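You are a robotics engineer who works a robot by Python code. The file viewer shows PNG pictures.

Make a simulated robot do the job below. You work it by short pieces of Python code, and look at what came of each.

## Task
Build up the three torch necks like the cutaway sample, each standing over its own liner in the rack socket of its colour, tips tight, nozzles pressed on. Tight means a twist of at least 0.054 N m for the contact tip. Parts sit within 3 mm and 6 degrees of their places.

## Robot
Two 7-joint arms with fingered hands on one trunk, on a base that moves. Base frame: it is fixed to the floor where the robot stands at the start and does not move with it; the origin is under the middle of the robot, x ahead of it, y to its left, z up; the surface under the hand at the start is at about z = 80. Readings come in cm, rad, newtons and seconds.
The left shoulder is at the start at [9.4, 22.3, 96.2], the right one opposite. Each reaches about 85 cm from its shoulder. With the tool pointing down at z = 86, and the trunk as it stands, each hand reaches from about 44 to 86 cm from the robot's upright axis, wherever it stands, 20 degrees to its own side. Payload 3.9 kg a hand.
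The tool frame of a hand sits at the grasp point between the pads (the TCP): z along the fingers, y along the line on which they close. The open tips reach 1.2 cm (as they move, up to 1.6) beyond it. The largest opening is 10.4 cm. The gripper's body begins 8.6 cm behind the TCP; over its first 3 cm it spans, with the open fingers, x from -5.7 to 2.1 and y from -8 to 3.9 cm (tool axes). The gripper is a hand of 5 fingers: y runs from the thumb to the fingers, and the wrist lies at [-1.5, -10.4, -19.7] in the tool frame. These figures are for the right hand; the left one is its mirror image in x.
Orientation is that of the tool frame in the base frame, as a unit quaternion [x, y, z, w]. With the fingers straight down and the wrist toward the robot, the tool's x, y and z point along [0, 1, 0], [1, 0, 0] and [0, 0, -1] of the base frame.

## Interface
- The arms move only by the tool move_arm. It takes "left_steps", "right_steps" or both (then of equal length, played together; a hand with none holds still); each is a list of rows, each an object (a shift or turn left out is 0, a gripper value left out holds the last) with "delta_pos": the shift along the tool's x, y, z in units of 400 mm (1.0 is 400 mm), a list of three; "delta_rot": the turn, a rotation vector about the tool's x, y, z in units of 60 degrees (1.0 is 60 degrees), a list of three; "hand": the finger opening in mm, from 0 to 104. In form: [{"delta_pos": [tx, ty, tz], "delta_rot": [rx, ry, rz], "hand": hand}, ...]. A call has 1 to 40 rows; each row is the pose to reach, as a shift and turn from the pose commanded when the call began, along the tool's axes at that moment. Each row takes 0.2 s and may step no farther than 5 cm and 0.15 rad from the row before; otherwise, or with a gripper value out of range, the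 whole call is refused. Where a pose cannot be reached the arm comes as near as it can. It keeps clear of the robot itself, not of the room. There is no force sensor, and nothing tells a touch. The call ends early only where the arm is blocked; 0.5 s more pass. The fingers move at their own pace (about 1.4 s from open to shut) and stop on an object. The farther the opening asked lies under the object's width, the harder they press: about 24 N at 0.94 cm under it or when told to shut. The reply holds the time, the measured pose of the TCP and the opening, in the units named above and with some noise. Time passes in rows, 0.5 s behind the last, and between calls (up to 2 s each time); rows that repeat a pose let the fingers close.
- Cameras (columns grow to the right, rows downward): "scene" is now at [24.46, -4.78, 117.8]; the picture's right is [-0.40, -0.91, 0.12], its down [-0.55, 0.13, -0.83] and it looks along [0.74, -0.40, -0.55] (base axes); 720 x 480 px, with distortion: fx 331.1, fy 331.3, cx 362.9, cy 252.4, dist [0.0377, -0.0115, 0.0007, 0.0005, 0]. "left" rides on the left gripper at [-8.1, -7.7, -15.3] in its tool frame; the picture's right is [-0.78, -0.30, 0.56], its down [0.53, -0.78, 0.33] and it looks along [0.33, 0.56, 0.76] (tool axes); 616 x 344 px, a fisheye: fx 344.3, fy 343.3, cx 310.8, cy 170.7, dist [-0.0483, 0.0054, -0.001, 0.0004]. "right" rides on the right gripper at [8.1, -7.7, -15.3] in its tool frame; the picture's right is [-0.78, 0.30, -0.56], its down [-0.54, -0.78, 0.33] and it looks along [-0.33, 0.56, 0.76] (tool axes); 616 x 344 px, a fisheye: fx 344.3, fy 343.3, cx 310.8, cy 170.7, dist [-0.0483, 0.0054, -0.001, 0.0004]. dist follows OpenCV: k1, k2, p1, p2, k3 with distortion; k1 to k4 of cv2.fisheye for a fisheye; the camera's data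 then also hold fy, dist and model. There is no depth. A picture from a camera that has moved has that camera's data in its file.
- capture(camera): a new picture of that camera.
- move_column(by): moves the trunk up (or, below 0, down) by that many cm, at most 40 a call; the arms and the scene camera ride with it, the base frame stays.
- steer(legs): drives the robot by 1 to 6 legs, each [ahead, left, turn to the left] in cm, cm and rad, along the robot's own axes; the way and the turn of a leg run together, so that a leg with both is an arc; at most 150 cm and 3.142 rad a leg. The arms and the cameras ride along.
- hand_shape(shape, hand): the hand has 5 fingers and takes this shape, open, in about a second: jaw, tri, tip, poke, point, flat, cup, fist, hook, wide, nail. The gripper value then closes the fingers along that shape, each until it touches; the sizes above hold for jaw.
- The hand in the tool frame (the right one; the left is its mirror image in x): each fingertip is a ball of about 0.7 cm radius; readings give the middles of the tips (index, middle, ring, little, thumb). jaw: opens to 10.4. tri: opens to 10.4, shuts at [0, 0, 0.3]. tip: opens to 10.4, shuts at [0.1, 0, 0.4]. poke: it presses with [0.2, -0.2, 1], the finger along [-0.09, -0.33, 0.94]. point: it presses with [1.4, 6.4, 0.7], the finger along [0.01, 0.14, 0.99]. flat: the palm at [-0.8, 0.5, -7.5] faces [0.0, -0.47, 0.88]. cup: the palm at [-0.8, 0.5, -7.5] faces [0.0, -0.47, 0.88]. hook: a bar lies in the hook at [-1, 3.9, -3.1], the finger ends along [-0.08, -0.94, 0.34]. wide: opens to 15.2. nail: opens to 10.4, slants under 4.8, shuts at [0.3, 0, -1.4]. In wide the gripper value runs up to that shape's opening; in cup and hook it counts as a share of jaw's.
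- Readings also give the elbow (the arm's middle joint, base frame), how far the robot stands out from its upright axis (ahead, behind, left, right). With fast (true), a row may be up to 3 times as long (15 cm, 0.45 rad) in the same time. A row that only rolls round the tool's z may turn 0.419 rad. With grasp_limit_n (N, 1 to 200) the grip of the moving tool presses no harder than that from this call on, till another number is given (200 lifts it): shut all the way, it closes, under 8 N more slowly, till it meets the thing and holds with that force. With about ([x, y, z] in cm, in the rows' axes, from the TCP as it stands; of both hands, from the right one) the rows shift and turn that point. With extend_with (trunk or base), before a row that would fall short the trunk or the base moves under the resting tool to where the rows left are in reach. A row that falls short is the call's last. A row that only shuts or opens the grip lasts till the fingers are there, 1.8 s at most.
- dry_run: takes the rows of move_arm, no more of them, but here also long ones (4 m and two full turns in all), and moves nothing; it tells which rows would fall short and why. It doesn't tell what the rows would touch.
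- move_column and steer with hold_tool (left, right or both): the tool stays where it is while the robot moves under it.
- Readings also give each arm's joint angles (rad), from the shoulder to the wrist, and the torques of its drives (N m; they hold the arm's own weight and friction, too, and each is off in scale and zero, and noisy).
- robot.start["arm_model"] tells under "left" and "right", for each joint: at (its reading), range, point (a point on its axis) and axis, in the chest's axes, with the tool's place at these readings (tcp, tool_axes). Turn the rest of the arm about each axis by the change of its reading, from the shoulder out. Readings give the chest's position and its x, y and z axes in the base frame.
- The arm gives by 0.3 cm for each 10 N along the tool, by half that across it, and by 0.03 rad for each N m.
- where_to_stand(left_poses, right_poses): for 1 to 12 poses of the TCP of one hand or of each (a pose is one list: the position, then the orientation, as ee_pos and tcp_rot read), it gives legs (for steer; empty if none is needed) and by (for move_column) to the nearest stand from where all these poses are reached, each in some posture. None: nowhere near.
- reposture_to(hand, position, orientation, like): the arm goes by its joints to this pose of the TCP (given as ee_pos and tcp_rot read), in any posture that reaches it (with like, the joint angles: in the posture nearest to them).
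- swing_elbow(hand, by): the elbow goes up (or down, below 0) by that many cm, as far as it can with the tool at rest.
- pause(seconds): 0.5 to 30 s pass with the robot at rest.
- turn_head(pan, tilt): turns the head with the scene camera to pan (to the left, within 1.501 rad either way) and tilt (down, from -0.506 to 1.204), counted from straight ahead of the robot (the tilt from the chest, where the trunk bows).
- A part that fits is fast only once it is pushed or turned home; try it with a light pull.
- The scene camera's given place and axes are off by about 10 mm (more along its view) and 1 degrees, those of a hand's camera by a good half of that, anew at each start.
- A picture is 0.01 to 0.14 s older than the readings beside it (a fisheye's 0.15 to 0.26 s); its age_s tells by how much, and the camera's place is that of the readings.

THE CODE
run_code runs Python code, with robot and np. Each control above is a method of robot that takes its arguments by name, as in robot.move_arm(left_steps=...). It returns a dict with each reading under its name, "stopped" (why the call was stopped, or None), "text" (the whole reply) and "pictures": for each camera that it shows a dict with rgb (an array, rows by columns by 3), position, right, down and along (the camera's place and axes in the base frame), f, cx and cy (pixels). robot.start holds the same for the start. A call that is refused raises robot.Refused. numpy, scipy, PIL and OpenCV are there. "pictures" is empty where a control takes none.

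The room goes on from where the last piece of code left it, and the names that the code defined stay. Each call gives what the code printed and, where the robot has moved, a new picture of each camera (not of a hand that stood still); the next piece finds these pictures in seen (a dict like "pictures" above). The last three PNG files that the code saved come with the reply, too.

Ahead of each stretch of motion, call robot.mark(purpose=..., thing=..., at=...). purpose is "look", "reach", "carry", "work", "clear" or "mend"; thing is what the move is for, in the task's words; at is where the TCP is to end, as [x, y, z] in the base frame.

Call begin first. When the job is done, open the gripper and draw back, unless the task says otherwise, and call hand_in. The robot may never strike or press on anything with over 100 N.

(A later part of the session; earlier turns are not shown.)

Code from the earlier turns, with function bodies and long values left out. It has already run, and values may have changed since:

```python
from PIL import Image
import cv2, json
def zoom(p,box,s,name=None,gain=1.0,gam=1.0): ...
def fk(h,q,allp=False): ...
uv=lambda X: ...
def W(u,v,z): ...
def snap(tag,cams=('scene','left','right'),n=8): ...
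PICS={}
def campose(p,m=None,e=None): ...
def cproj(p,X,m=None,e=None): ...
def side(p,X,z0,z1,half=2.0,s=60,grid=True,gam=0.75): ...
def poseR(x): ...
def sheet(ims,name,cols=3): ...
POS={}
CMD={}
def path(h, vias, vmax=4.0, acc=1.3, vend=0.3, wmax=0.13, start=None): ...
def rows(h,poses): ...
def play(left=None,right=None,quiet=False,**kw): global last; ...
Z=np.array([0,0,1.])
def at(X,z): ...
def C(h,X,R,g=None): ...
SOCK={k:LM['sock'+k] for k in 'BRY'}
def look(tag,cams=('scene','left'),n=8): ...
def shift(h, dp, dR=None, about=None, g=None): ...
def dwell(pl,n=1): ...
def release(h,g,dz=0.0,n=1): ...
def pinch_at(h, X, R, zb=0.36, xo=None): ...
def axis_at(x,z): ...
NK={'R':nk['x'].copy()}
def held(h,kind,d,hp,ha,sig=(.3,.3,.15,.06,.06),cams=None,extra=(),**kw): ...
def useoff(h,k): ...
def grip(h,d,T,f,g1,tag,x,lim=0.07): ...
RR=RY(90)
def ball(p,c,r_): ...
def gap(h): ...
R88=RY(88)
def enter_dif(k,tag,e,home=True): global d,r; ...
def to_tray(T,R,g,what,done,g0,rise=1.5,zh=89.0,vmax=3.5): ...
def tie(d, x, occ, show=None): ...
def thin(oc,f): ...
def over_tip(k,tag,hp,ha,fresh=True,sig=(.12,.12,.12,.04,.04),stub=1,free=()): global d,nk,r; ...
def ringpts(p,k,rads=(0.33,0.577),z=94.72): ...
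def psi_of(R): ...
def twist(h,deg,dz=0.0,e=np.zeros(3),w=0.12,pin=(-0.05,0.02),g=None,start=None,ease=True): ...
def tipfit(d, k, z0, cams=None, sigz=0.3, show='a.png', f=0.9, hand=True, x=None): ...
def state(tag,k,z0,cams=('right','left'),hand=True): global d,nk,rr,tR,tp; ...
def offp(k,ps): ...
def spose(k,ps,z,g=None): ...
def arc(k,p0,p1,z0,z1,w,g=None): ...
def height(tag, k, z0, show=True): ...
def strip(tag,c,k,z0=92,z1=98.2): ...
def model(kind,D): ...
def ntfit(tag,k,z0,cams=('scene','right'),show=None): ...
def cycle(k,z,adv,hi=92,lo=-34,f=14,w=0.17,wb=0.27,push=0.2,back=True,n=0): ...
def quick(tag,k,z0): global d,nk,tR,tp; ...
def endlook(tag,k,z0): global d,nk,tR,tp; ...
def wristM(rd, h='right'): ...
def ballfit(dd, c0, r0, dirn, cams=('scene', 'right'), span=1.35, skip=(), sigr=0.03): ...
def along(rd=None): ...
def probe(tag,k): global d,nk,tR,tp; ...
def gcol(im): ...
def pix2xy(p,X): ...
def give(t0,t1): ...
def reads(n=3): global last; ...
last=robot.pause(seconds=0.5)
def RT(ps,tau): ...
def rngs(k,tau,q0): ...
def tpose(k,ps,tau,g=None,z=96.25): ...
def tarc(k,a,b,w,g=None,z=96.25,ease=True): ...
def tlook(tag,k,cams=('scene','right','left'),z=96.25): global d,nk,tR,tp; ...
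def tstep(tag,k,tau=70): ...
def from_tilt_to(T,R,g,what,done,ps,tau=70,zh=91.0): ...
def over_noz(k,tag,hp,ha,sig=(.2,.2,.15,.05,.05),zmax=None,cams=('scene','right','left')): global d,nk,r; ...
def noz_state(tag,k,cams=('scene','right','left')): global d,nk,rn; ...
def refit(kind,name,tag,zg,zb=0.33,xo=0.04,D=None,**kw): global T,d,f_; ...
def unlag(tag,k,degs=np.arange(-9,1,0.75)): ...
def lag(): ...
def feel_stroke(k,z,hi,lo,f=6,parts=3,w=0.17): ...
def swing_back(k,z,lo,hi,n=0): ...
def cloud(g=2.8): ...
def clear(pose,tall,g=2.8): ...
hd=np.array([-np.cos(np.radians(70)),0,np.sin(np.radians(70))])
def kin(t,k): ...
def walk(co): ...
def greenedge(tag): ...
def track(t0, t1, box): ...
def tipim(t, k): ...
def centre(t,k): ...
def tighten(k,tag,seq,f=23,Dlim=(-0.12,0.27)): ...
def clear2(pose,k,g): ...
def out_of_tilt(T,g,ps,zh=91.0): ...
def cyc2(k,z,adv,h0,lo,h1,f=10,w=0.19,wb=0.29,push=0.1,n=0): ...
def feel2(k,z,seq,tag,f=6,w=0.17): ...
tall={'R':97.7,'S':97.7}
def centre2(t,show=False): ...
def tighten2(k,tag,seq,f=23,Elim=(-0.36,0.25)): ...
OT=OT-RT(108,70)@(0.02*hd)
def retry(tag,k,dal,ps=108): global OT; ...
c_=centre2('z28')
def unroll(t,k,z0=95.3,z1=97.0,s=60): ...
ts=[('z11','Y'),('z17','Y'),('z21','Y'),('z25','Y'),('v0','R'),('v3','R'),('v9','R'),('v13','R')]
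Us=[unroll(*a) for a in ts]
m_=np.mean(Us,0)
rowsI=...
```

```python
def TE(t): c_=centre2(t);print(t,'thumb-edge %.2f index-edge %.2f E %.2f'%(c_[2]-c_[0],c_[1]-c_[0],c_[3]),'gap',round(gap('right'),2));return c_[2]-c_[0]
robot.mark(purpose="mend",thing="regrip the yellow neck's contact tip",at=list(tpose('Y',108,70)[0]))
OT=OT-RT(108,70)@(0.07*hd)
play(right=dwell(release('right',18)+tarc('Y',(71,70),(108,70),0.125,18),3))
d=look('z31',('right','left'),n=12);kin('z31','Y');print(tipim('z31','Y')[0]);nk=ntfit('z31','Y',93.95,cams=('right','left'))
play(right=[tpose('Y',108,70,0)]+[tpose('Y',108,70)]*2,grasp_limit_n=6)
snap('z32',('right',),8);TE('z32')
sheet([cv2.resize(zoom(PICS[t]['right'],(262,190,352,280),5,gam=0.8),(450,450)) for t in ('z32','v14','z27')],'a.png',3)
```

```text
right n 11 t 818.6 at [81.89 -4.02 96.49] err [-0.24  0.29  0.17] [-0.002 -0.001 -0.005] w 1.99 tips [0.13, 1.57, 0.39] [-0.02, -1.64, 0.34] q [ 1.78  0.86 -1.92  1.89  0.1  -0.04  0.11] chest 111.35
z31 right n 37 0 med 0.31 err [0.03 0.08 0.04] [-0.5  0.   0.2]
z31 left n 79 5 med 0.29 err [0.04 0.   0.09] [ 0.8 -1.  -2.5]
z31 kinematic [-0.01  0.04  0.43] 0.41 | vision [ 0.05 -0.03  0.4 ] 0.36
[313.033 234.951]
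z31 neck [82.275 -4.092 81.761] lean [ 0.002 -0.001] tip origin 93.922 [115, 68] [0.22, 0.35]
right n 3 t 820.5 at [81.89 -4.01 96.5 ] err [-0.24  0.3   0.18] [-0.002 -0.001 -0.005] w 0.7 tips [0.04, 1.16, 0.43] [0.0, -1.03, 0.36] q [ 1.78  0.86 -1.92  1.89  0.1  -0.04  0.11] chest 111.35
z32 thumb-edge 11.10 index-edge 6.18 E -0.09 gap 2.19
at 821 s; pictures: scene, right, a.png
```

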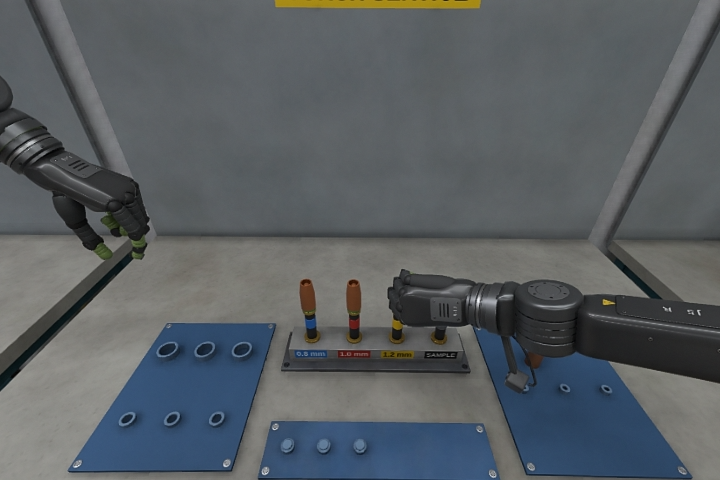

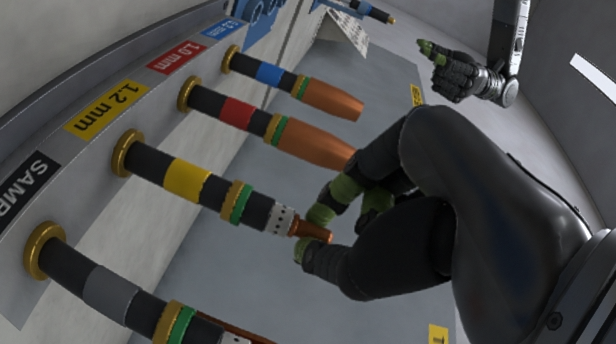

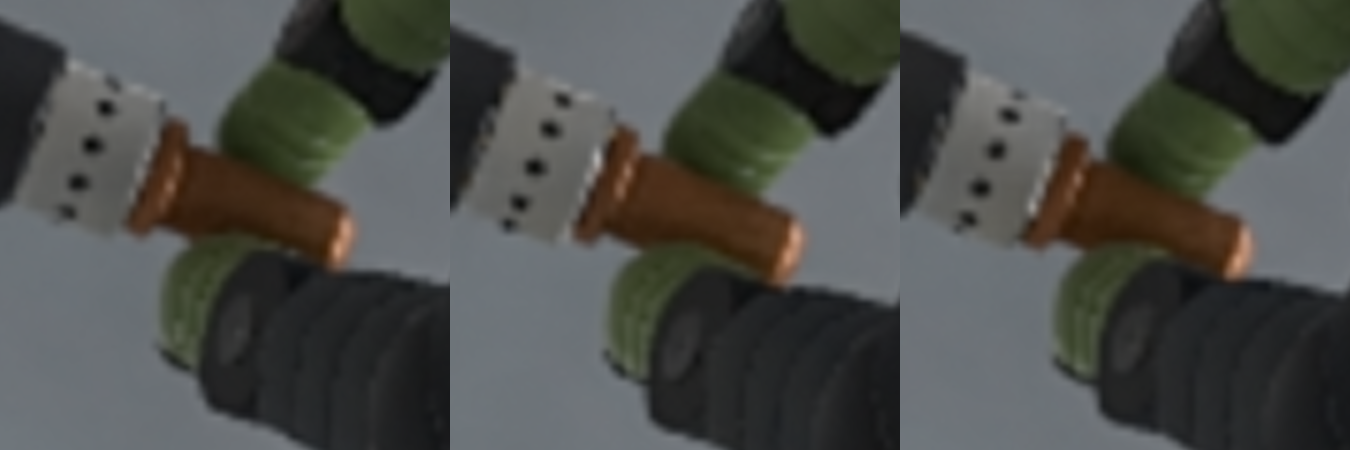

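```python
robot.mark(purpose="work",thing="tighten the yellow neck's contact tip",at=list(tpose('Y',59,70)[0]))
play(right=[tpose('Y',108,70,0)]+[tpose('Y',108,70)]*2,grasp_limit_n=23,quiet=True)
snap('z33',('right',),8);te=TE('z33');print([float(x_) for x_ in centre2('z33')])
if 8.5<te<9.95: psn=tighten2('Y','z34',[108,98,88,78],Elim=(-0.33,0.12))
else: Image.fromarray(zoom(PICS['z33']['right'],(262,190,352,280),5,gam=0.8)).save('a.png')
```

```text
z33 thumb-edge 9.84 index-edge 8.08 E -0.13 gap 1.91
[-12.53, -4.45, -2.69, -0.13, 0.036]
98 edge -11.96 index -4.10 thumb -2.23 E -0.11 gap 1.84 [0.08, 0.96, 0.3] [-0.04, -0.88, 0.29]
88 edge -10.00 index -3.64 thumb -0.99 E 0.04 gap 1.95 [0.15, 0.95, 0.33] [0.02, -1.0, 0.25]
78 edge -9.38 index -3.72 thumb 0.03 E 0.06 gap 1.9 [0.15, 0.9, 0.3] [0.02, -1.0, 0.25]
at 824 s; pictures: scene, right, a.png
```

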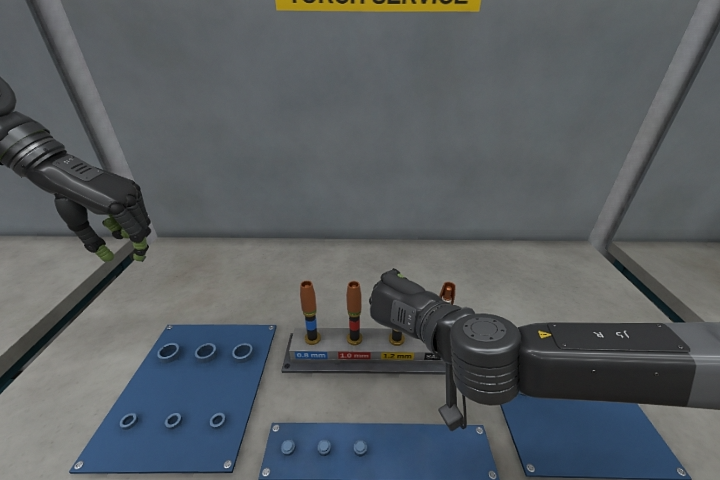

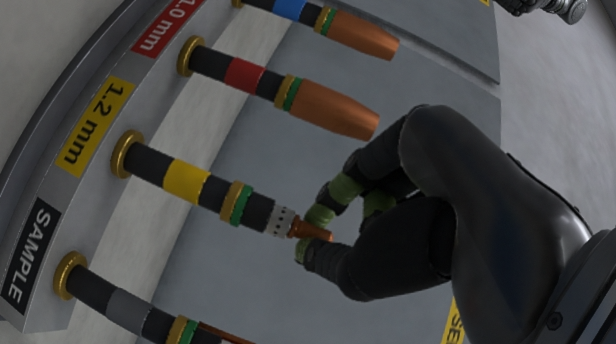

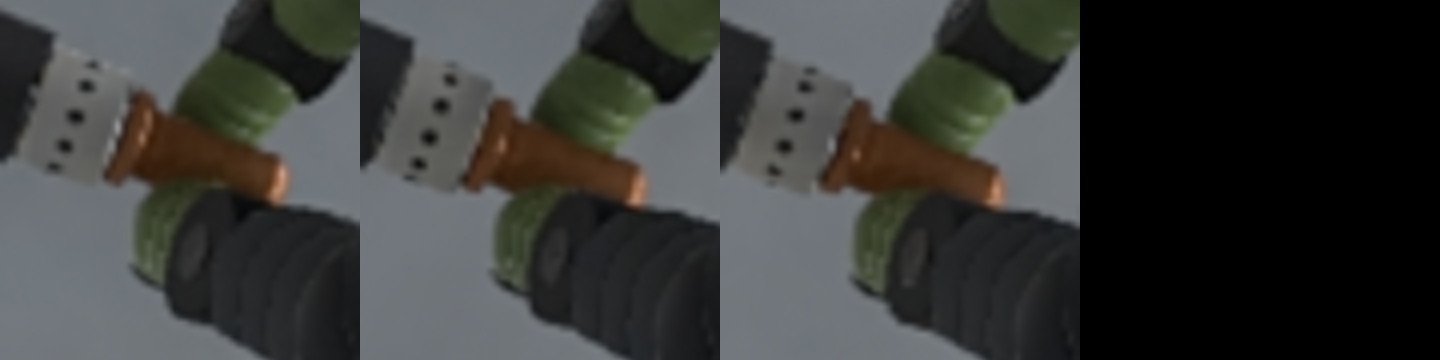

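```python
psn=tighten2('Y','z35',[78,68,60],Elim=(-0.25,0.17))
```

```text
68 edge -18.00 index -0.42 thumb -10.02 E -0.66 gap 0.51 [0.17, 0.44, 0.2] [0.06, -0.07, 0.04]
halt
at 825 s; pictures: scene, right, a.png
```

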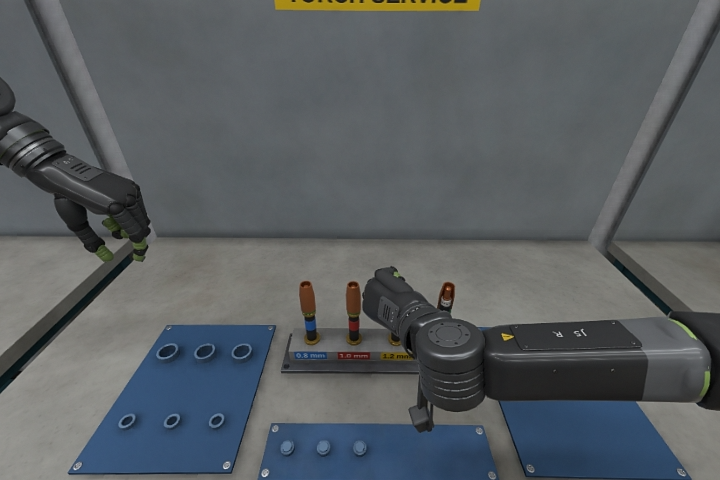

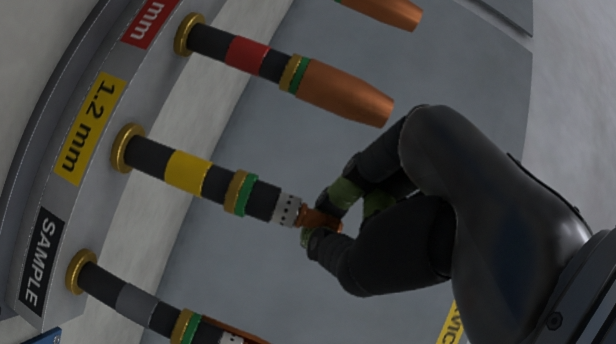

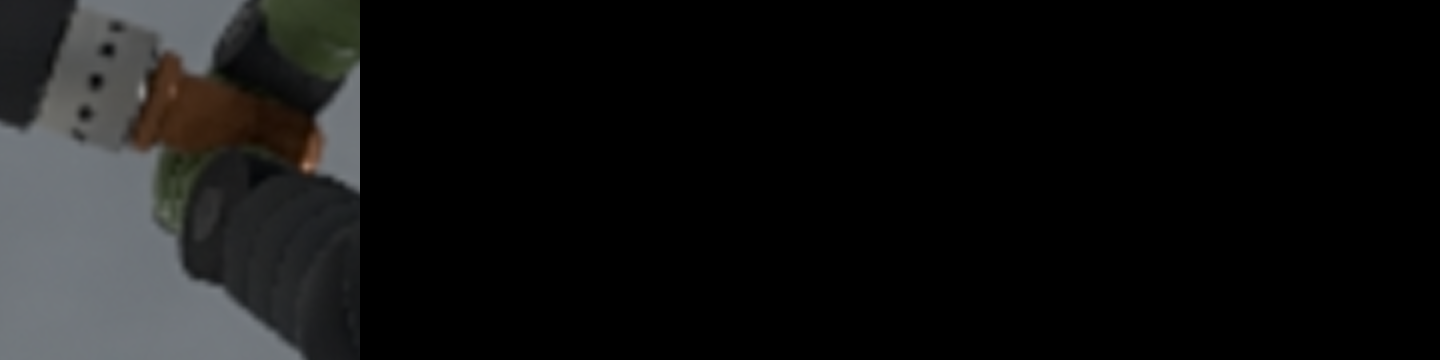

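```python
c0=robot.capture(camera='right');print([k_ for k_ in c0.keys()])
if 'right_joint torques' in c0:
    Tq=np.array([robot.capture(camera='left')['right_joint torques'] for _ in range(30)]);print(Tq.mean(0).round(3),Tq.std(0).round(3))
for t in ['w0_0','w0_1','w0_2','w1_0','w1_1','w1_2','z14','z15_0','z15_1','z16_0','z16_1','z23','z24_0','z24_1','z24_2','z28','z29_0','z29_1','z29_2','z30_0','z33','z34_0','z34_1','z34_2','z35_0']:
    rd=PICS[t]['right']['rd'];p_,R_,pts,axs=fk('right',rd['right_joint angles'],True);Rc=np.array(rd['chest axes'])
    print(t,np.round(rd['right_joint angles'],2)[3:],rd['right_joint torques'],'axis z',np.round((axs@Rc)[:,2],2)[3:])
```

```text
['stopped', 'text', 'taken', 'pictures']
w0_0 [ 1.81  0.24 -0.2  -0.06] [14.22, -0.39, 7.64, 1.74, -0.23, 0.36, 0.07] axis z [ 0.97 -0.22  0.92 -0.27]
w0_1 [ 1.88  0.17 -0.49 -0.02] [13.84, -0.36, 7.84, 2.45, -0.65, 0.26, 0.08] axis z [ 0.98 -0.14  0.94 -0.27]
w0_2 [ 1.92  0.11 -0.75  0.06] [13.87, -0.1, 7.72, 2.33, -0.93, 0.14, 0.07] axis z [ 0.98 -0.1   0.95 -0.28]
w1_0 [ 1.91  0.06 -1.04  0.12] [13.9, -0.54, 7.39, 2.45, -0.83, 0.06, 0.11] axis z [ 0.97 -0.06  0.96 -0.27]
w1_1 [ 1.87  0.05 -1.27  0.17] [13.69, -0.8, 6.5, 2.53, -0.88, 0.1, 0.09] axis z [ 0.98 -0.04  0.96 -0.27]
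w1_2 [ 1.8   0.04 -1.44  0.2 ] [13.85, -1.85, 6.39, 2.91, -0.87, -0.03, 0.05] axis z [ 0.97 -0.02  0.96 -0.27]
z14 [ 1.89  0.06 -0.03  0.16] [13.35, -0.95, 7.86, 1.17, -0.09, 0.22, 0.03] axis z [ 0.96 -0.27  0.96 -0.27]
z15_0 [ 1.99  0.08 -0.37  0.19] [12.41, -0.72, 7.49, 1.38, -0.51, 0.19, 0.03] axis z [ 0.97 -0.25  0.96 -0.28]
z15_1 [ 2.05  0.07 -0.7   0.26] [12.95, -0.75, 7.44, 1.42, -0.72, 0.02, 0.09] axis z [ 0.97 -0.24  0.96 -0.27]
z16_0 [ 2.06  0.1  -1.05  0.3 ] [14.0, -0.62, 7.23, 1.29, -0.95, -0.28, 0.04] axis z [ 0.97 -0.21  0.96 -0.27]
z16_1 [ 2.02  0.15 -1.34  0.36] [13.89, -0.38, 6.98, 0.21, -1.26, -0.36, 0.0] axis z [ 0.98 -0.2   0.95 -0.27]
z23 [ 1.89  0.05 -0.04  0.15] [12.87, -1.1, 7.46, 0.9, -0.1, 0.15, 0.04] axis z [ 0.96 -0.27  0.96 -0.28]
z24_0 [ 1.98  0.07 -0.32  0.18] [12.41, -1.25, 7.37, 1.57, -0.36, 0.02, 0.1] axis z [ 0.97 -0.25  0.96 -0.28]
z24_1 [ 2.05  0.07 -0.62  0.22] [13.29, -0.42, 7.95, 1.15, -0.92, -0.22, 0.0] axis z [ 0.97 -0.22  0.96 -0.27]
z24_2 [ 2.07  0.09 -0.9   0.28] [13.35, -0.59, 7.85, 1.37, -1.04, -0.13, 0.07] axis z [ 0.97 -0.22  0.96 -0.27]
z28 [ 1.89  0.08 -0.04  0.13] [12.84, -0.88, 7.64, 1.01, -0.11, 0.14, 0.03] axis z [ 0.96 -0.27  0.96 -0.28]
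z29_0 [ 1.98  0.09 -0.32  0.16] [12.75, -0.35, 7.3, 1.07, -0.42, 0.19, 0.0] axis z [ 0.97 -0.25  0.96 -0.28]
z29_1 [ 2.04  0.07 -0.62  0.22] [12.96, 0.14, 7.32, 1.41, -0.66, -0.35, 0.04] axis z [ 0.97 -0.23  0.96 -0.27]
z29_2 [ 2.07  0.07 -0.89  0.27] [13.4, -0.06, 7.35, 0.64, -1.16, -0.4, 0.0] axis z [ 0.97 -0.21  0.96 -0.27]
z30_0 [ 2.06  0.11 -1.09  0.31] [14.57, -0.46, 7.38, 0.35, -1.19, -0.29, -0.03] axis z [ 0.97 -0.21  0.96 -0.27]
z33 [ 1.89  0.1  -0.04  0.11] [12.79, -1.39, 7.63, 1.28, -0.1, 0.22, 0.07] axis z [ 0.96 -0.27  0.96 -0.28]
z34_0 [ 1.98  0.1  -0.33  0.14] [12.55, -1.4, 7.74, 1.61, -0.43, 0.15, 0.11] axis z [ 0.97 -0.24  0.96 -0.28]
z34_1 [ 2.04  0.08 -0.61  0.2 ] [12.19, -1.47, 6.63, 1.66, -0.53, 0.3, 0.08] axis z [ 0.97 -0.22  0.96 -0.27]
z34_2 [ 2.06  0.09 -0.89  0.26] [12.85, -1.13, 7.39, 2.0, -0.77, 0.06, 0.1] axis z [ 0.97 -0.21  0.96 -0.27]
z35_0 [ 2.04  0.1  -1.16  0.3 ] [11.72, -4.23, 6.3, 4.51, -0.45, 0.89, 0.24] axis z [ 0.98 -0.19  0.96 -0.27]
at 825 s; pictures: none, as the robot has not moved
```

```python
T=pinch_at('right',POS['noz1']+4.25*Z,RR,0.38,0.04)
def out_of_tilt(T,g,ps,zh=91.0):
    h='right';p0,R0=CMD[h];useoff(h,'front');s=uv(p0);t=uv(T);bk=-(R0@hd)
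    vias=[(p0+1.5*bk+1.3*Z,RT(ps+3,68),None),(p0+2*bk+W(-3,-1.5,3),RT(ps+10,52),g),C(h,W(76,-18,100),RR,g),C(h,at(T,zh),RR,g),C(h,T+2*Z,RR,g),C(h,T,RR,g)]
    return dwell(path(h,vias,vmax=3.5,vend=0.2),3)
pl=out_of_tilt(T,36,68)
cl=[(min(clear(p_,tall,2.2 if i<3 else 3.6)),clear2(p_,'Y',2.2)) for i,p_ in enumerate(pl)];print(len(pl),cl)
t_=robot.dry_run(right_steps=rows('right',pl))['text'];print(t_)
if min(c_[0] for c_ in cl)>0.9 and min(c_[1] for c_ in cl)>0.3 and t_.startswith('every row is in reach'):
    robot.mark(purpose="clear",thing="yellow neck's contact tip",at=list(pl[2][0]));play(right=release('right',22),quiet=True)
    robot.mark(purpose="reach",thing="nozzle for the yellow neck",at=list(T));play(right=pl)
    refit('noz','noz1','A1',4.25,zb=0.38)
    p=d['scene'];Image.fromarray(np.hstack([side(p,at(SOCK[k],95),89.5,99.0,half=1.8,s=70) for k in 'BRYS'])).save('b.png')
```

```text
23 [(2.1, 0.6), (3.0, 1.4), (4.8, 2.5), (5.6, 3.8), (5.9, 4.7), (5.8, 5.4), (5.7, 6.3), (5.8, 7.5), (5.6, 8.9), (5.3, 10.3), (5.6, 11.6), (6.1, 13.1), (6.9, 15.1), (8.4, 17.2), (10.0, 19.1), (11.3, 20.5), (11.4, 20.5), (11.4, 20.5), (11.4, 20.5), (11.4, 20.5), (11.4, 20.5), (11.4, 20.5), (11.4, 20.5)]
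every row is in reach
right fingertips at the last pose, as now bent (base frame): [[61.5, -58.8, 84.9], [62.1, -59.8, 90.9], [63.6, -60.7, 91.5], [64.5, -61.3, 92.0], [61.4, -59.3, 85.0]]
right n 23 t 831.4 at [ 80.22 -29.69  85.04] err [0.04 0.17 0.11] [ 0.002 -0.002  0.001] w 3.48 tips [0.0, 2.46, 0.49] [0.01, -2.58, 0.34] q [ 1.59  0.83 -1.68  0.98  2.28 -1.35 -1.54] chest 111.76
A1 scene n 114 9 med 0.26 err [ 0.   -0.03 -0.02] [-0.1 -0.3 -0.1]
A1 right n 33 2 med 0.28 err [-0.04 -0.11  0.04] [-0.  -1.  -0.1]
noz1 [ 79.964 -29.565  80.464] was [ 80.042 -29.64   80.48 ] [72, 65] [0.2, 0.15] tcp [ 80.171 -29.783  84.999] off [-0.011  0.077  0.069]
correction [-0.167  0.217  0.111]
at 831 s; pictures: scene, right, a.png, b.png
```

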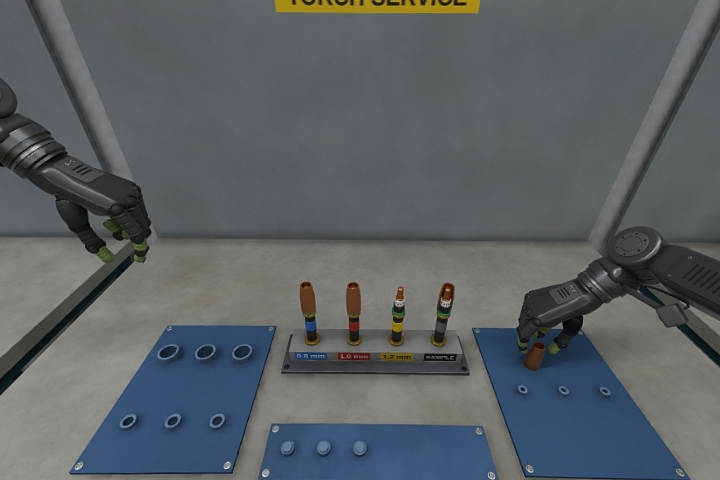

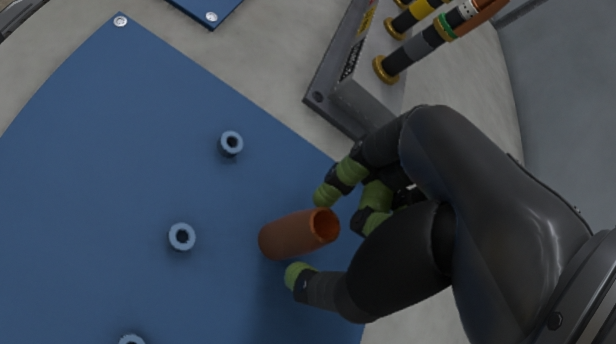

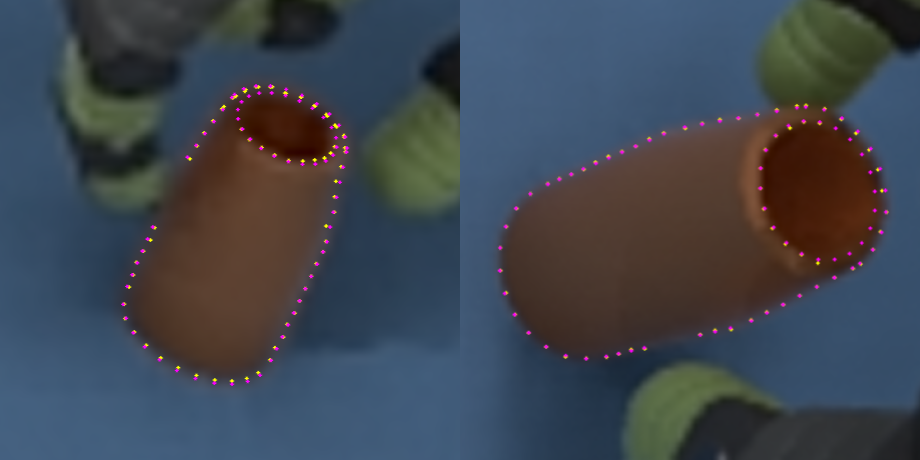

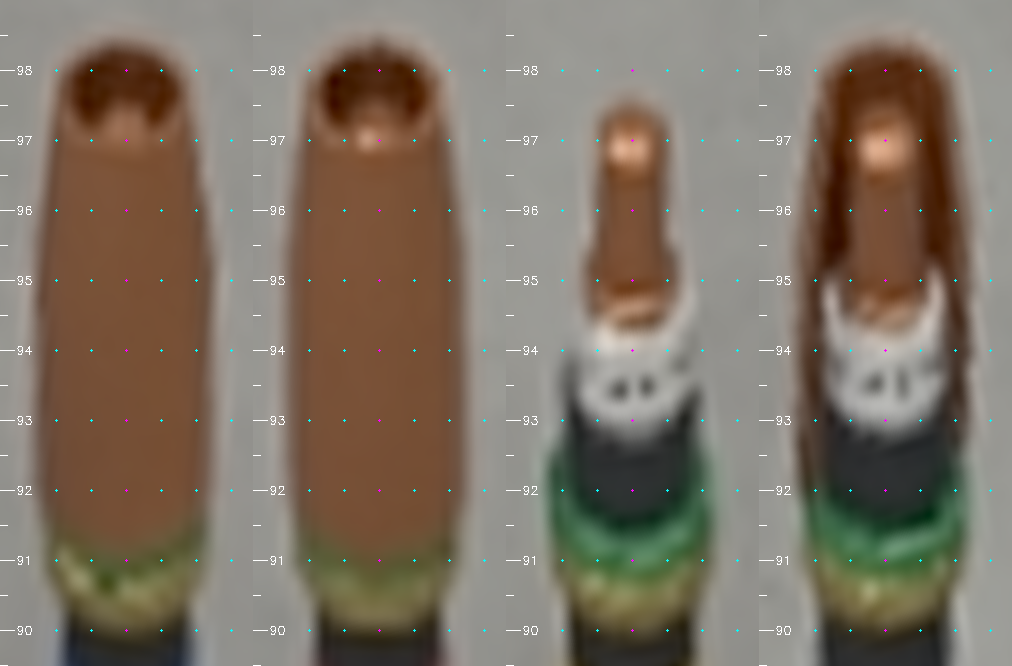

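```python
d,hp,ha=grip('right',d,T,12,30,'A2',np.r_[POS['noz1'],0,0])
r=held('right','noz',d,hp,ha,sig=(.2,.2,.1,.05,.05),rngs=(4,3,2,1.5));print(gap('right'));sheet(r['ims'],'a.png',2)
```

```text
right n 2 t 833.1 at [ 80.02 -29.41  85.1 ] err [0.   0.24 0.06] [ 0.002 -0.002  0.001] w 1.99 tips [0.05, 1.49, 0.31] [-0.03, -1.81, 0.35] q [ 1.59  0.84 -1.68  1.    2.27 -1.34 -1.53] chest 111.76
A2 scene n 113 9 med 0.25 err [ 0.   -0.02 -0.02] [-0.2 -0.3 -0.1]
A2 right n 34 2 med 0.28 err [ 0.04  0.04 -0.02] [-0.  -0.6 -0.9]
in hand [ 0.064 -0.09   4.637] [-0.003  0.003 -1.   ] [0.05, 1.49, 0.31] [-0.03, -1.81, 0.35]
noz at [ 79.97  -29.601  80.474] lean [-0.009  0.003] in hand [ 0.058 -0.126  4.642] [ 0.007  0.006 -1.   ] n [55, 46] [0.19, 0.14] sd [0.009 0.007 0.013 0.002 0.002]
3.3
at 833 s; pictures: scene, right, a.png
```

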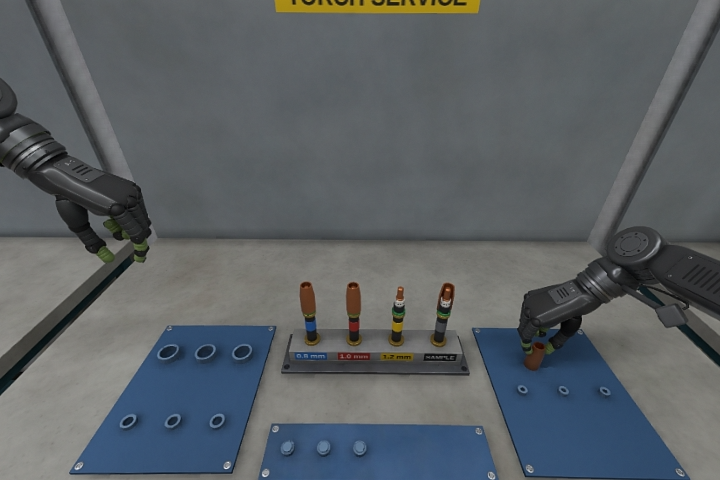

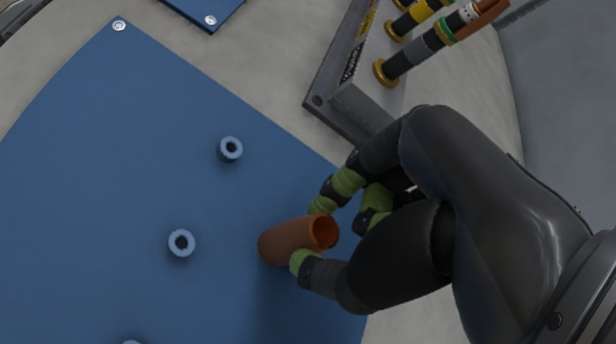

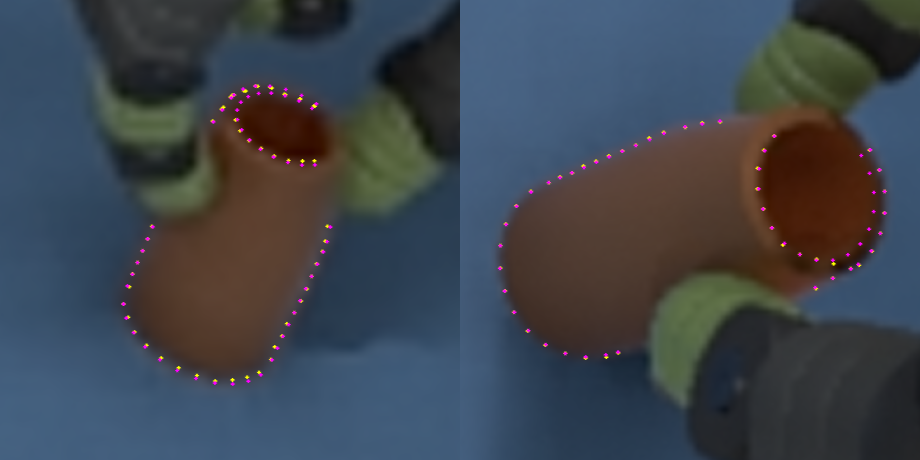

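```python
hp,ha=r['hp']+[-0.04,0,0.08],r['ha']
Tn=axis_at(NK['Y'],97.7)-R88@hp
robot.mark(purpose="carry",thing="nozzle for the yellow neck",at=list(at(Tn,92.15+hp[2])))
play(right=path('right',[shift('right',1.0*Z)],vmax=0.7,vend=0.6))
if gap('right')>2.5:
    useoff('right','rack');p0,R0=CMD['right']
    pl=dwell(path('right',[(p0+10*Z+W(-0.4,1.5,0),R0,None),C('right',W(78.6,-18.5,103.5),R88),C('right',W(79.3,-10,104.3),R88),C('right',Tn+W(-0.7,-0.8,1.1),R88),C('right',Tn,R88)],vmax=3.5),4)
    print([(round(float(np.linalg.norm((p_[0]-SOCK['S'])[:2])),1),round(float(p_[0][2]-4.6),1)) for p_ in pl])
    play(right=pl);rd0=last;over_noz('Y','A3',hp,ha,cams=('scene','right'))
```

```text
right n 2 t 834.0 at [ 79.96 -29.4   86.29] err [-0.05  0.24  0.25] [ 0.003 -0.004  0.003] w 1.96 tips [0.05, 1.49, 0.31] [-0.03, -1.81, 0.35] q [ 1.61  0.85 -1.67  1.02  2.26 -1.35 -1.51] chest 111.76
[(17.7, 82.4), (17.6, 84.7), (17.2, 87.8), (16.5, 90.7), (15.4, 93.3), (13.2, 95.6), (10.7, 97.5), (7.9, 98.7), (5.4, 99.1), (3.4, 99.4), (3.6, 99.5), (5.3, 99.3), (6.8, 98.9), (7.5, 98.2), (7.8, 97.7), (7.8, 97.7), (7.8, 97.7), (7.8, 97.7), (7.8, 97.7)]
right n 19 t 838.7 at [ 82.27  -4.02 102.19] err [-0.18  0.2  -0.06] [-0.     0.002  0.001] w 1.96 tips [0.05, 1.49, 0.31] [0.2, -1.68, 0.28] q [ 1.92  0.41 -1.68  1.07  2.29 -1.27 -0.93] chest 111.26
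A3 scene n 124 12 med 0.28 err [ 0.03 -0.04 -0.  ] [ 0.2  0.2 -0. ]
A3 right n 49 4 med 0.27 err [ 0.06  0.   -0.12] [-1.  -1.  -1.5]
noz at [82.087 -4.037 97.568] lean [ 0.009 -0.002] in hand [ 0.17  -0.069  4.691] [-0.008 -0.002 -1.   ] n [64, 43] [0.2, 0.11] sd [0.011 0.007 0.014 0.002 0.003]
neck Y [82.308 -4.071 81.719] lean [-0.003  0.003] top [82.272 -4.028] [107, 97] [0.19, 0.27]
off [-0.177 -0.018] F [0. 0. 0.]
at 839 s; pictures: scene, right, a.png
```

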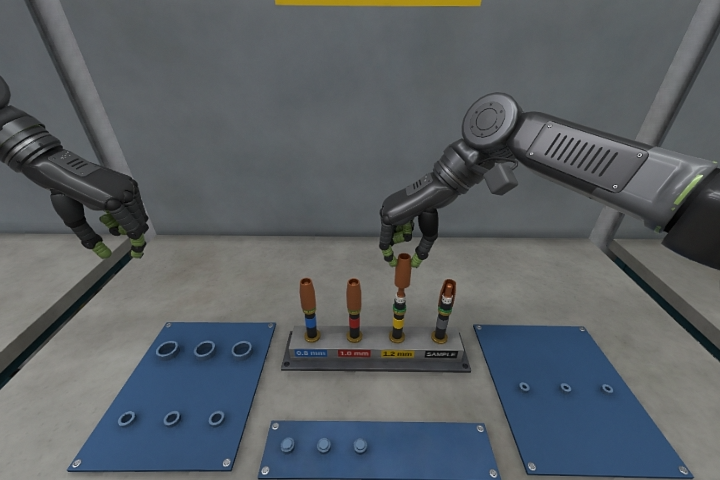

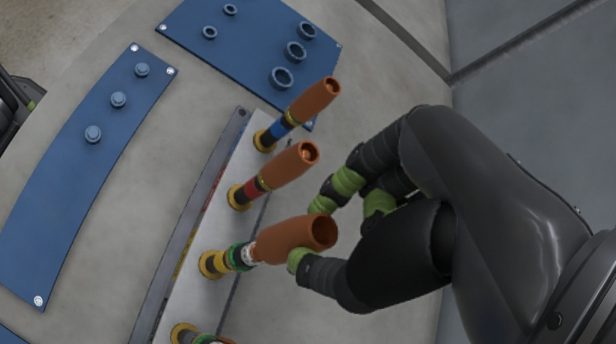

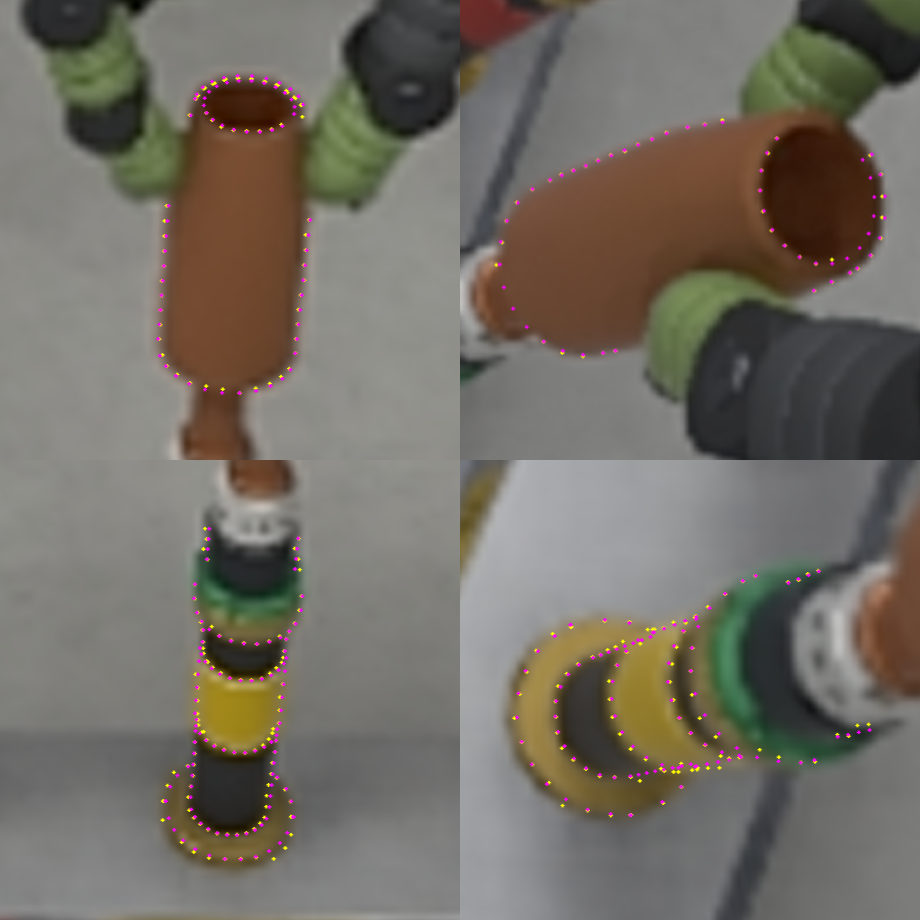

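```python
hp,ha=r['hp'],r['ha']
play(right=dwell(path('right',[shift('right',(95.1-r['x'][2])*Z+W(0.1,0.0,0))],vmax=1.0,vend=0.2),2))
over_noz('Y','A4',hp,ha,cams=('scene','right'))
```

```text
right n 6 t 840.1 at [82.43 -3.85 99.79] err [-0.12  0.37  0.01] [-0.002  0.002  0.001] w 1.96 tips [0.05, 1.49, 0.31] [0.01, -1.76, 0.26] q [ 1.88  0.42 -1.68  1.08  2.26 -1.24 -0.94] chest 111.26
A4 scene n 123 12 med 0.27 err [ 0.04 -0.04 -0.  ] [ 0.2  0.3 -0.1]
A4 right n 44 4 med 0.28 err [0.03 0.07 0.04] [ 1.5 -1.  -1.4]
noz at [82.245 -4.026 95.111] lean [0.016 0.004] in hand [ 0.185 -0.089  4.725] [-0.015  0.004 -1.   ] n [63, 47] [0.2, 0.12] sd [0.01  0.006 0.015 0.002 0.002]
neck Y [82.303 -4.05  81.702] lean [ 0.002 -0.   ] top [82.326 -4.054] [107, 101] [0.11, 0.3]
off [-0.082  0.028] F [-0.117 -0.443  0.912]
at 840 s; pictures: scene, right, a.png
```

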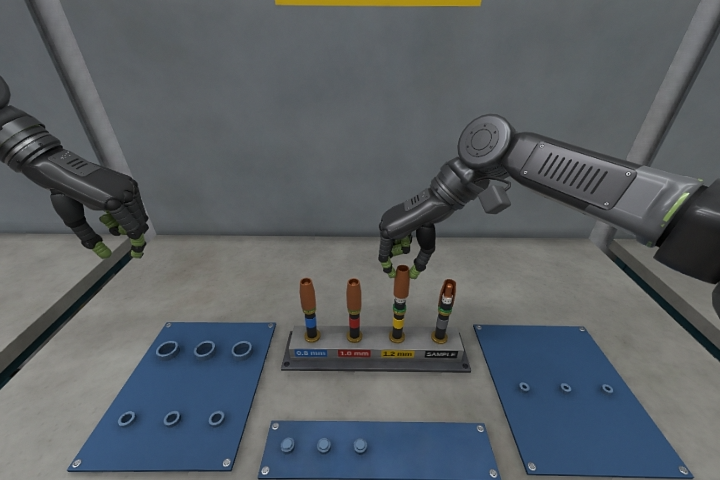

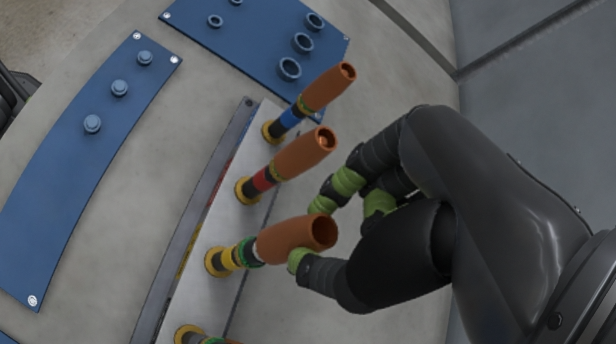

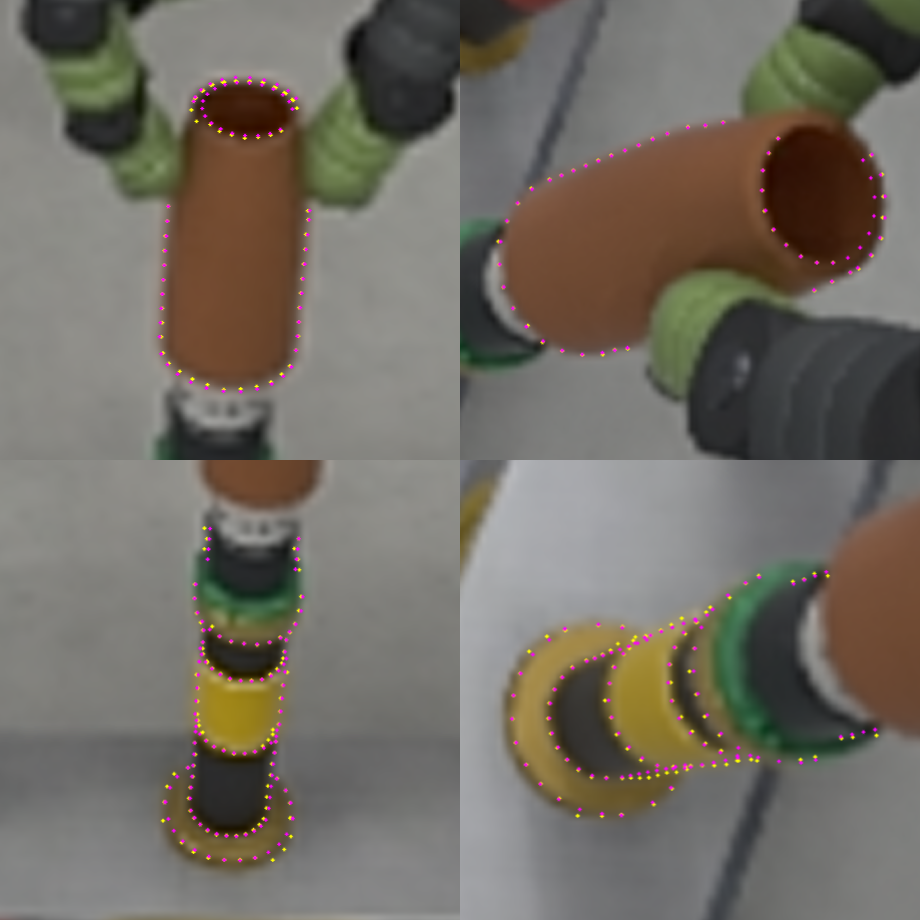

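```python
hp,ha=r['hp'],r['ha']; e=W(0.06,0,0)
print(hp,ha,e)
robot.mark(purpose="carry",thing="nozzle onto the yellow neck",at=list(map(float,shift('right',e-1.3*Z)[0])))
play(right=dwell([shift('right',e),shift('right',e-0.3*Z),shift('right',e-0.8*Z),shift('right',e-1.3*Z)],2))
r=over_noz('Y','A5',hp,ha,cams=('scene','right'))
print(r)
```

```text
[ 0.185 -0.089  4.725] [-0.015  0.004 -1.   ] [ 0.055 -0.024  0.   ]
right n 6 t 841.4 at [82.48 -3.98 98.54] err [-0.13  0.24  0.06] [-0.     0.002  0.001] w 1.96 tips [0.05, 1.49, 0.31] [0.05, -1.72, 0.35] q [ 1.86  0.42 -1.68  1.09  2.25 -1.22 -0.95] chest 111.26
A5 scene n 123 11 med 0.28 err [ 0.04 -0.04 -0.  ] [ 0.2  0.2 -0.1]
A5 right n 41 4 med 0.28 err [-0.04  0.05  0.05] [ 1.1 -0.1 -1.3]
noz at [82.425 -4.03  93.83 ] lean [0.008 0.006] in hand [ 0.092 -0.09   4.728] [-0.006  0.007 -1.   ] n [63, 47] [0.19, 0.11] sd [0.01  0.007 0.015 0.002 0.002]
neck Y [82.313 -4.048 81.69 ] lean [ 0.001 -0.002] top [82.321 -4.074] [108, 92] [0.2, 0.3]
off [0.105 0.042] F [-0.166 -0.019  0.081]
None
at 841 s; pictures: scene, right, a.png
```

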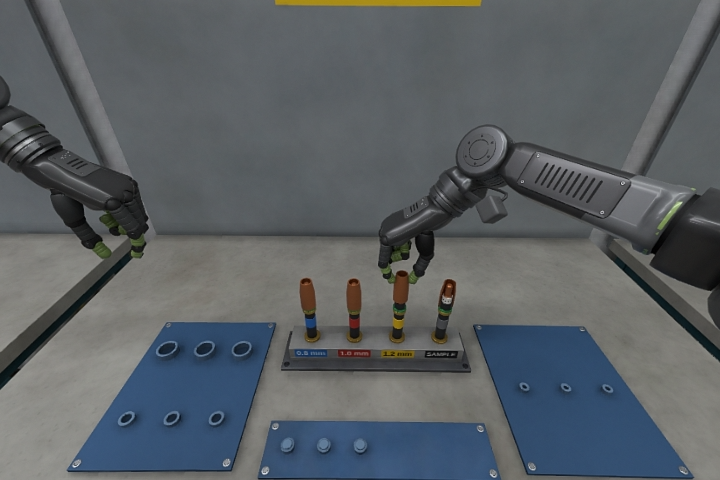

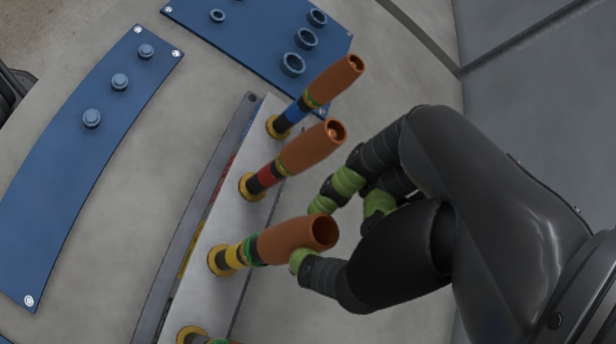

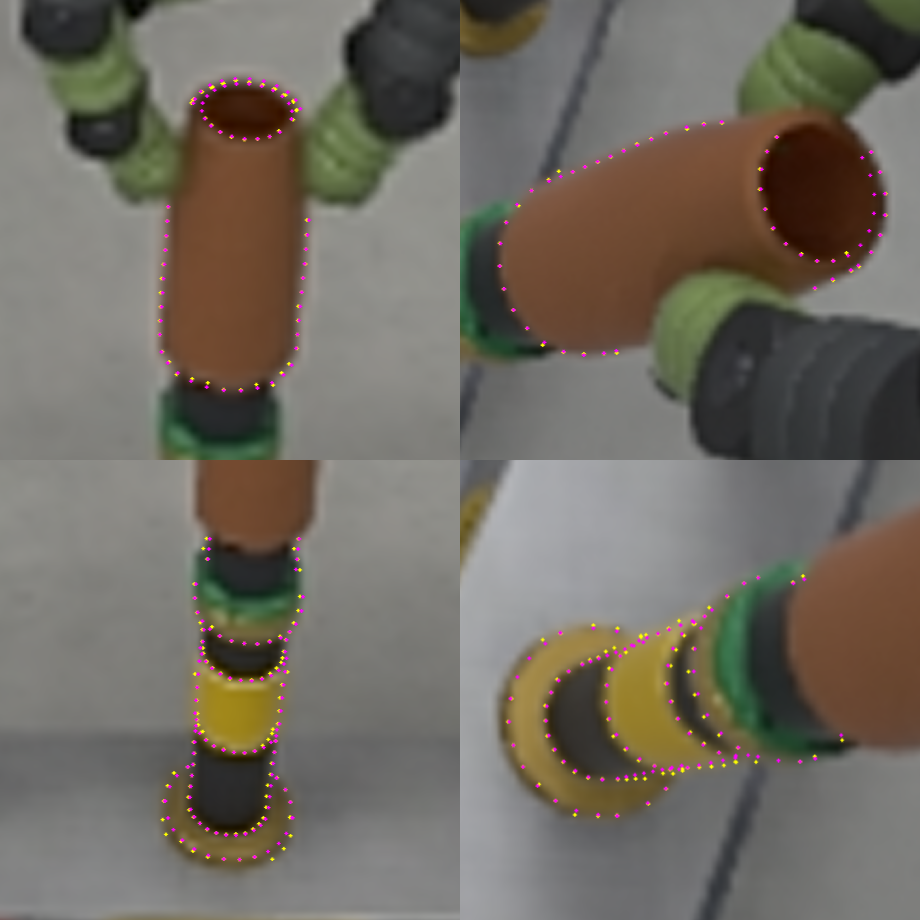

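```python
over_noz('Y','A6',np.array([0.12,-0.09,4.728]),ha,cams=('scene','right'))
print(r.keys() if r else r)
```

```text
A6 scene n 123 11 med 0.27 err [ 0.04 -0.04 -0.  ] [ 0.2  0.1 -0.1]
A6 right n 41 4 med 0.27 err [-0.04  0.06  0.04] [ 1.1 -0.  -1.3]
noz at [82.421 -4.027 93.835] lean [0.007 0.005] in hand [ 0.096 -0.094  4.715] [-0.005  0.006 -1.   ] n [63, 47] [0.18, 0.13] sd [0.01  0.007 0.015 0.002 0.002]
neck Y [82.309 -4.042 81.698] lean [ 0.    -0.003] top [82.311 -4.078] [108, 95] [0.2, 0.31]
off [0.11  0.049] F [-0.166 -0.019  0.081]
dict_keys(['x', 'D', 'sd', 'n', 'med', 'ims', 'hp', 'ha', 'tp', 'tR', 'off'])
at 841 s; pictures: a.png
```

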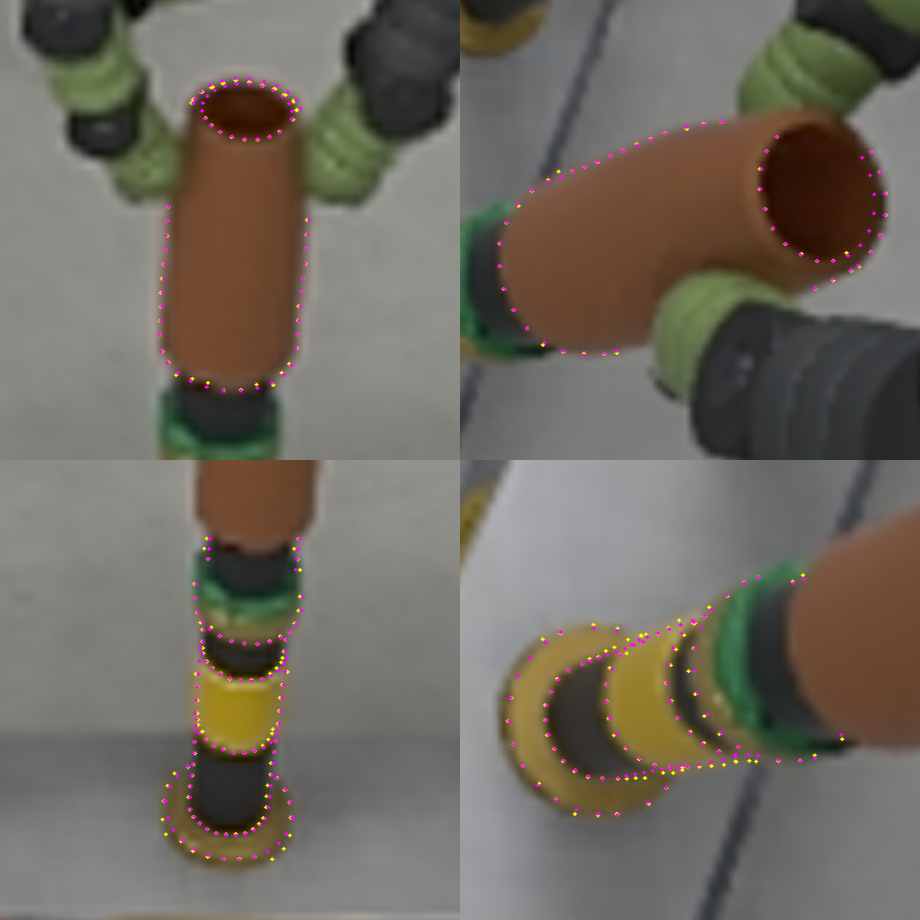

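```python
hp,ha=r['hp'],r['ha']; e=W(-0.075,-0.005,0)
robot.mark(purpose="work",thing="press the nozzle onto the yellow neck",at=list(map(float,shift('right',e-1.3*Z)[0])))
play(right=dwell([shift('right',e-d*Z) for d in (0.0,0.12,0.35,0.65,1.0,1.3)],2))
over_noz('Y','A7',hp-np.array([0,0,0.07]),ha,cams=('scene','right'))
```

```text
right n 8 t 843.1 at [82.5  -3.96 97.41] err [-0.03  0.27  0.23] [ 0.     0.    -0.001] w 1.96 tips [0.05, 1.49, 0.31] [0.05, -1.72, 0.35] q [ 1.84  0.43 -1.68  1.1   2.24 -1.2  -0.95] chest 111.27
A7 scene n 123 10 med 0.27 err [ 0.04 -0.04 -0.01] [ 0.2  0.2 -0. ]
A7 right n 40 4 med 0.25 err [ 0.02  0.01 -0.06] [-0.8  0.4 -0.4]
noz at [82.374 -4.038 92.771] lean [ 0.007 -0.003] in hand [ 0.079 -0.037  4.687] [-0.008 -0.001 -1.   ] n [64, 47] [0.28, 0.14] sd [0.01  0.007 0.015 0.002 0.002]
neck Y [82.308 -4.05  81.716] lean [-0.003 -0.001] top [82.273 -4.068] [101, 95] [0.19, 0.21]
off [0.095 0.027] F [-0.118 -0.346 -4.264]
at 843 s; pictures: scene, right, a.png
```

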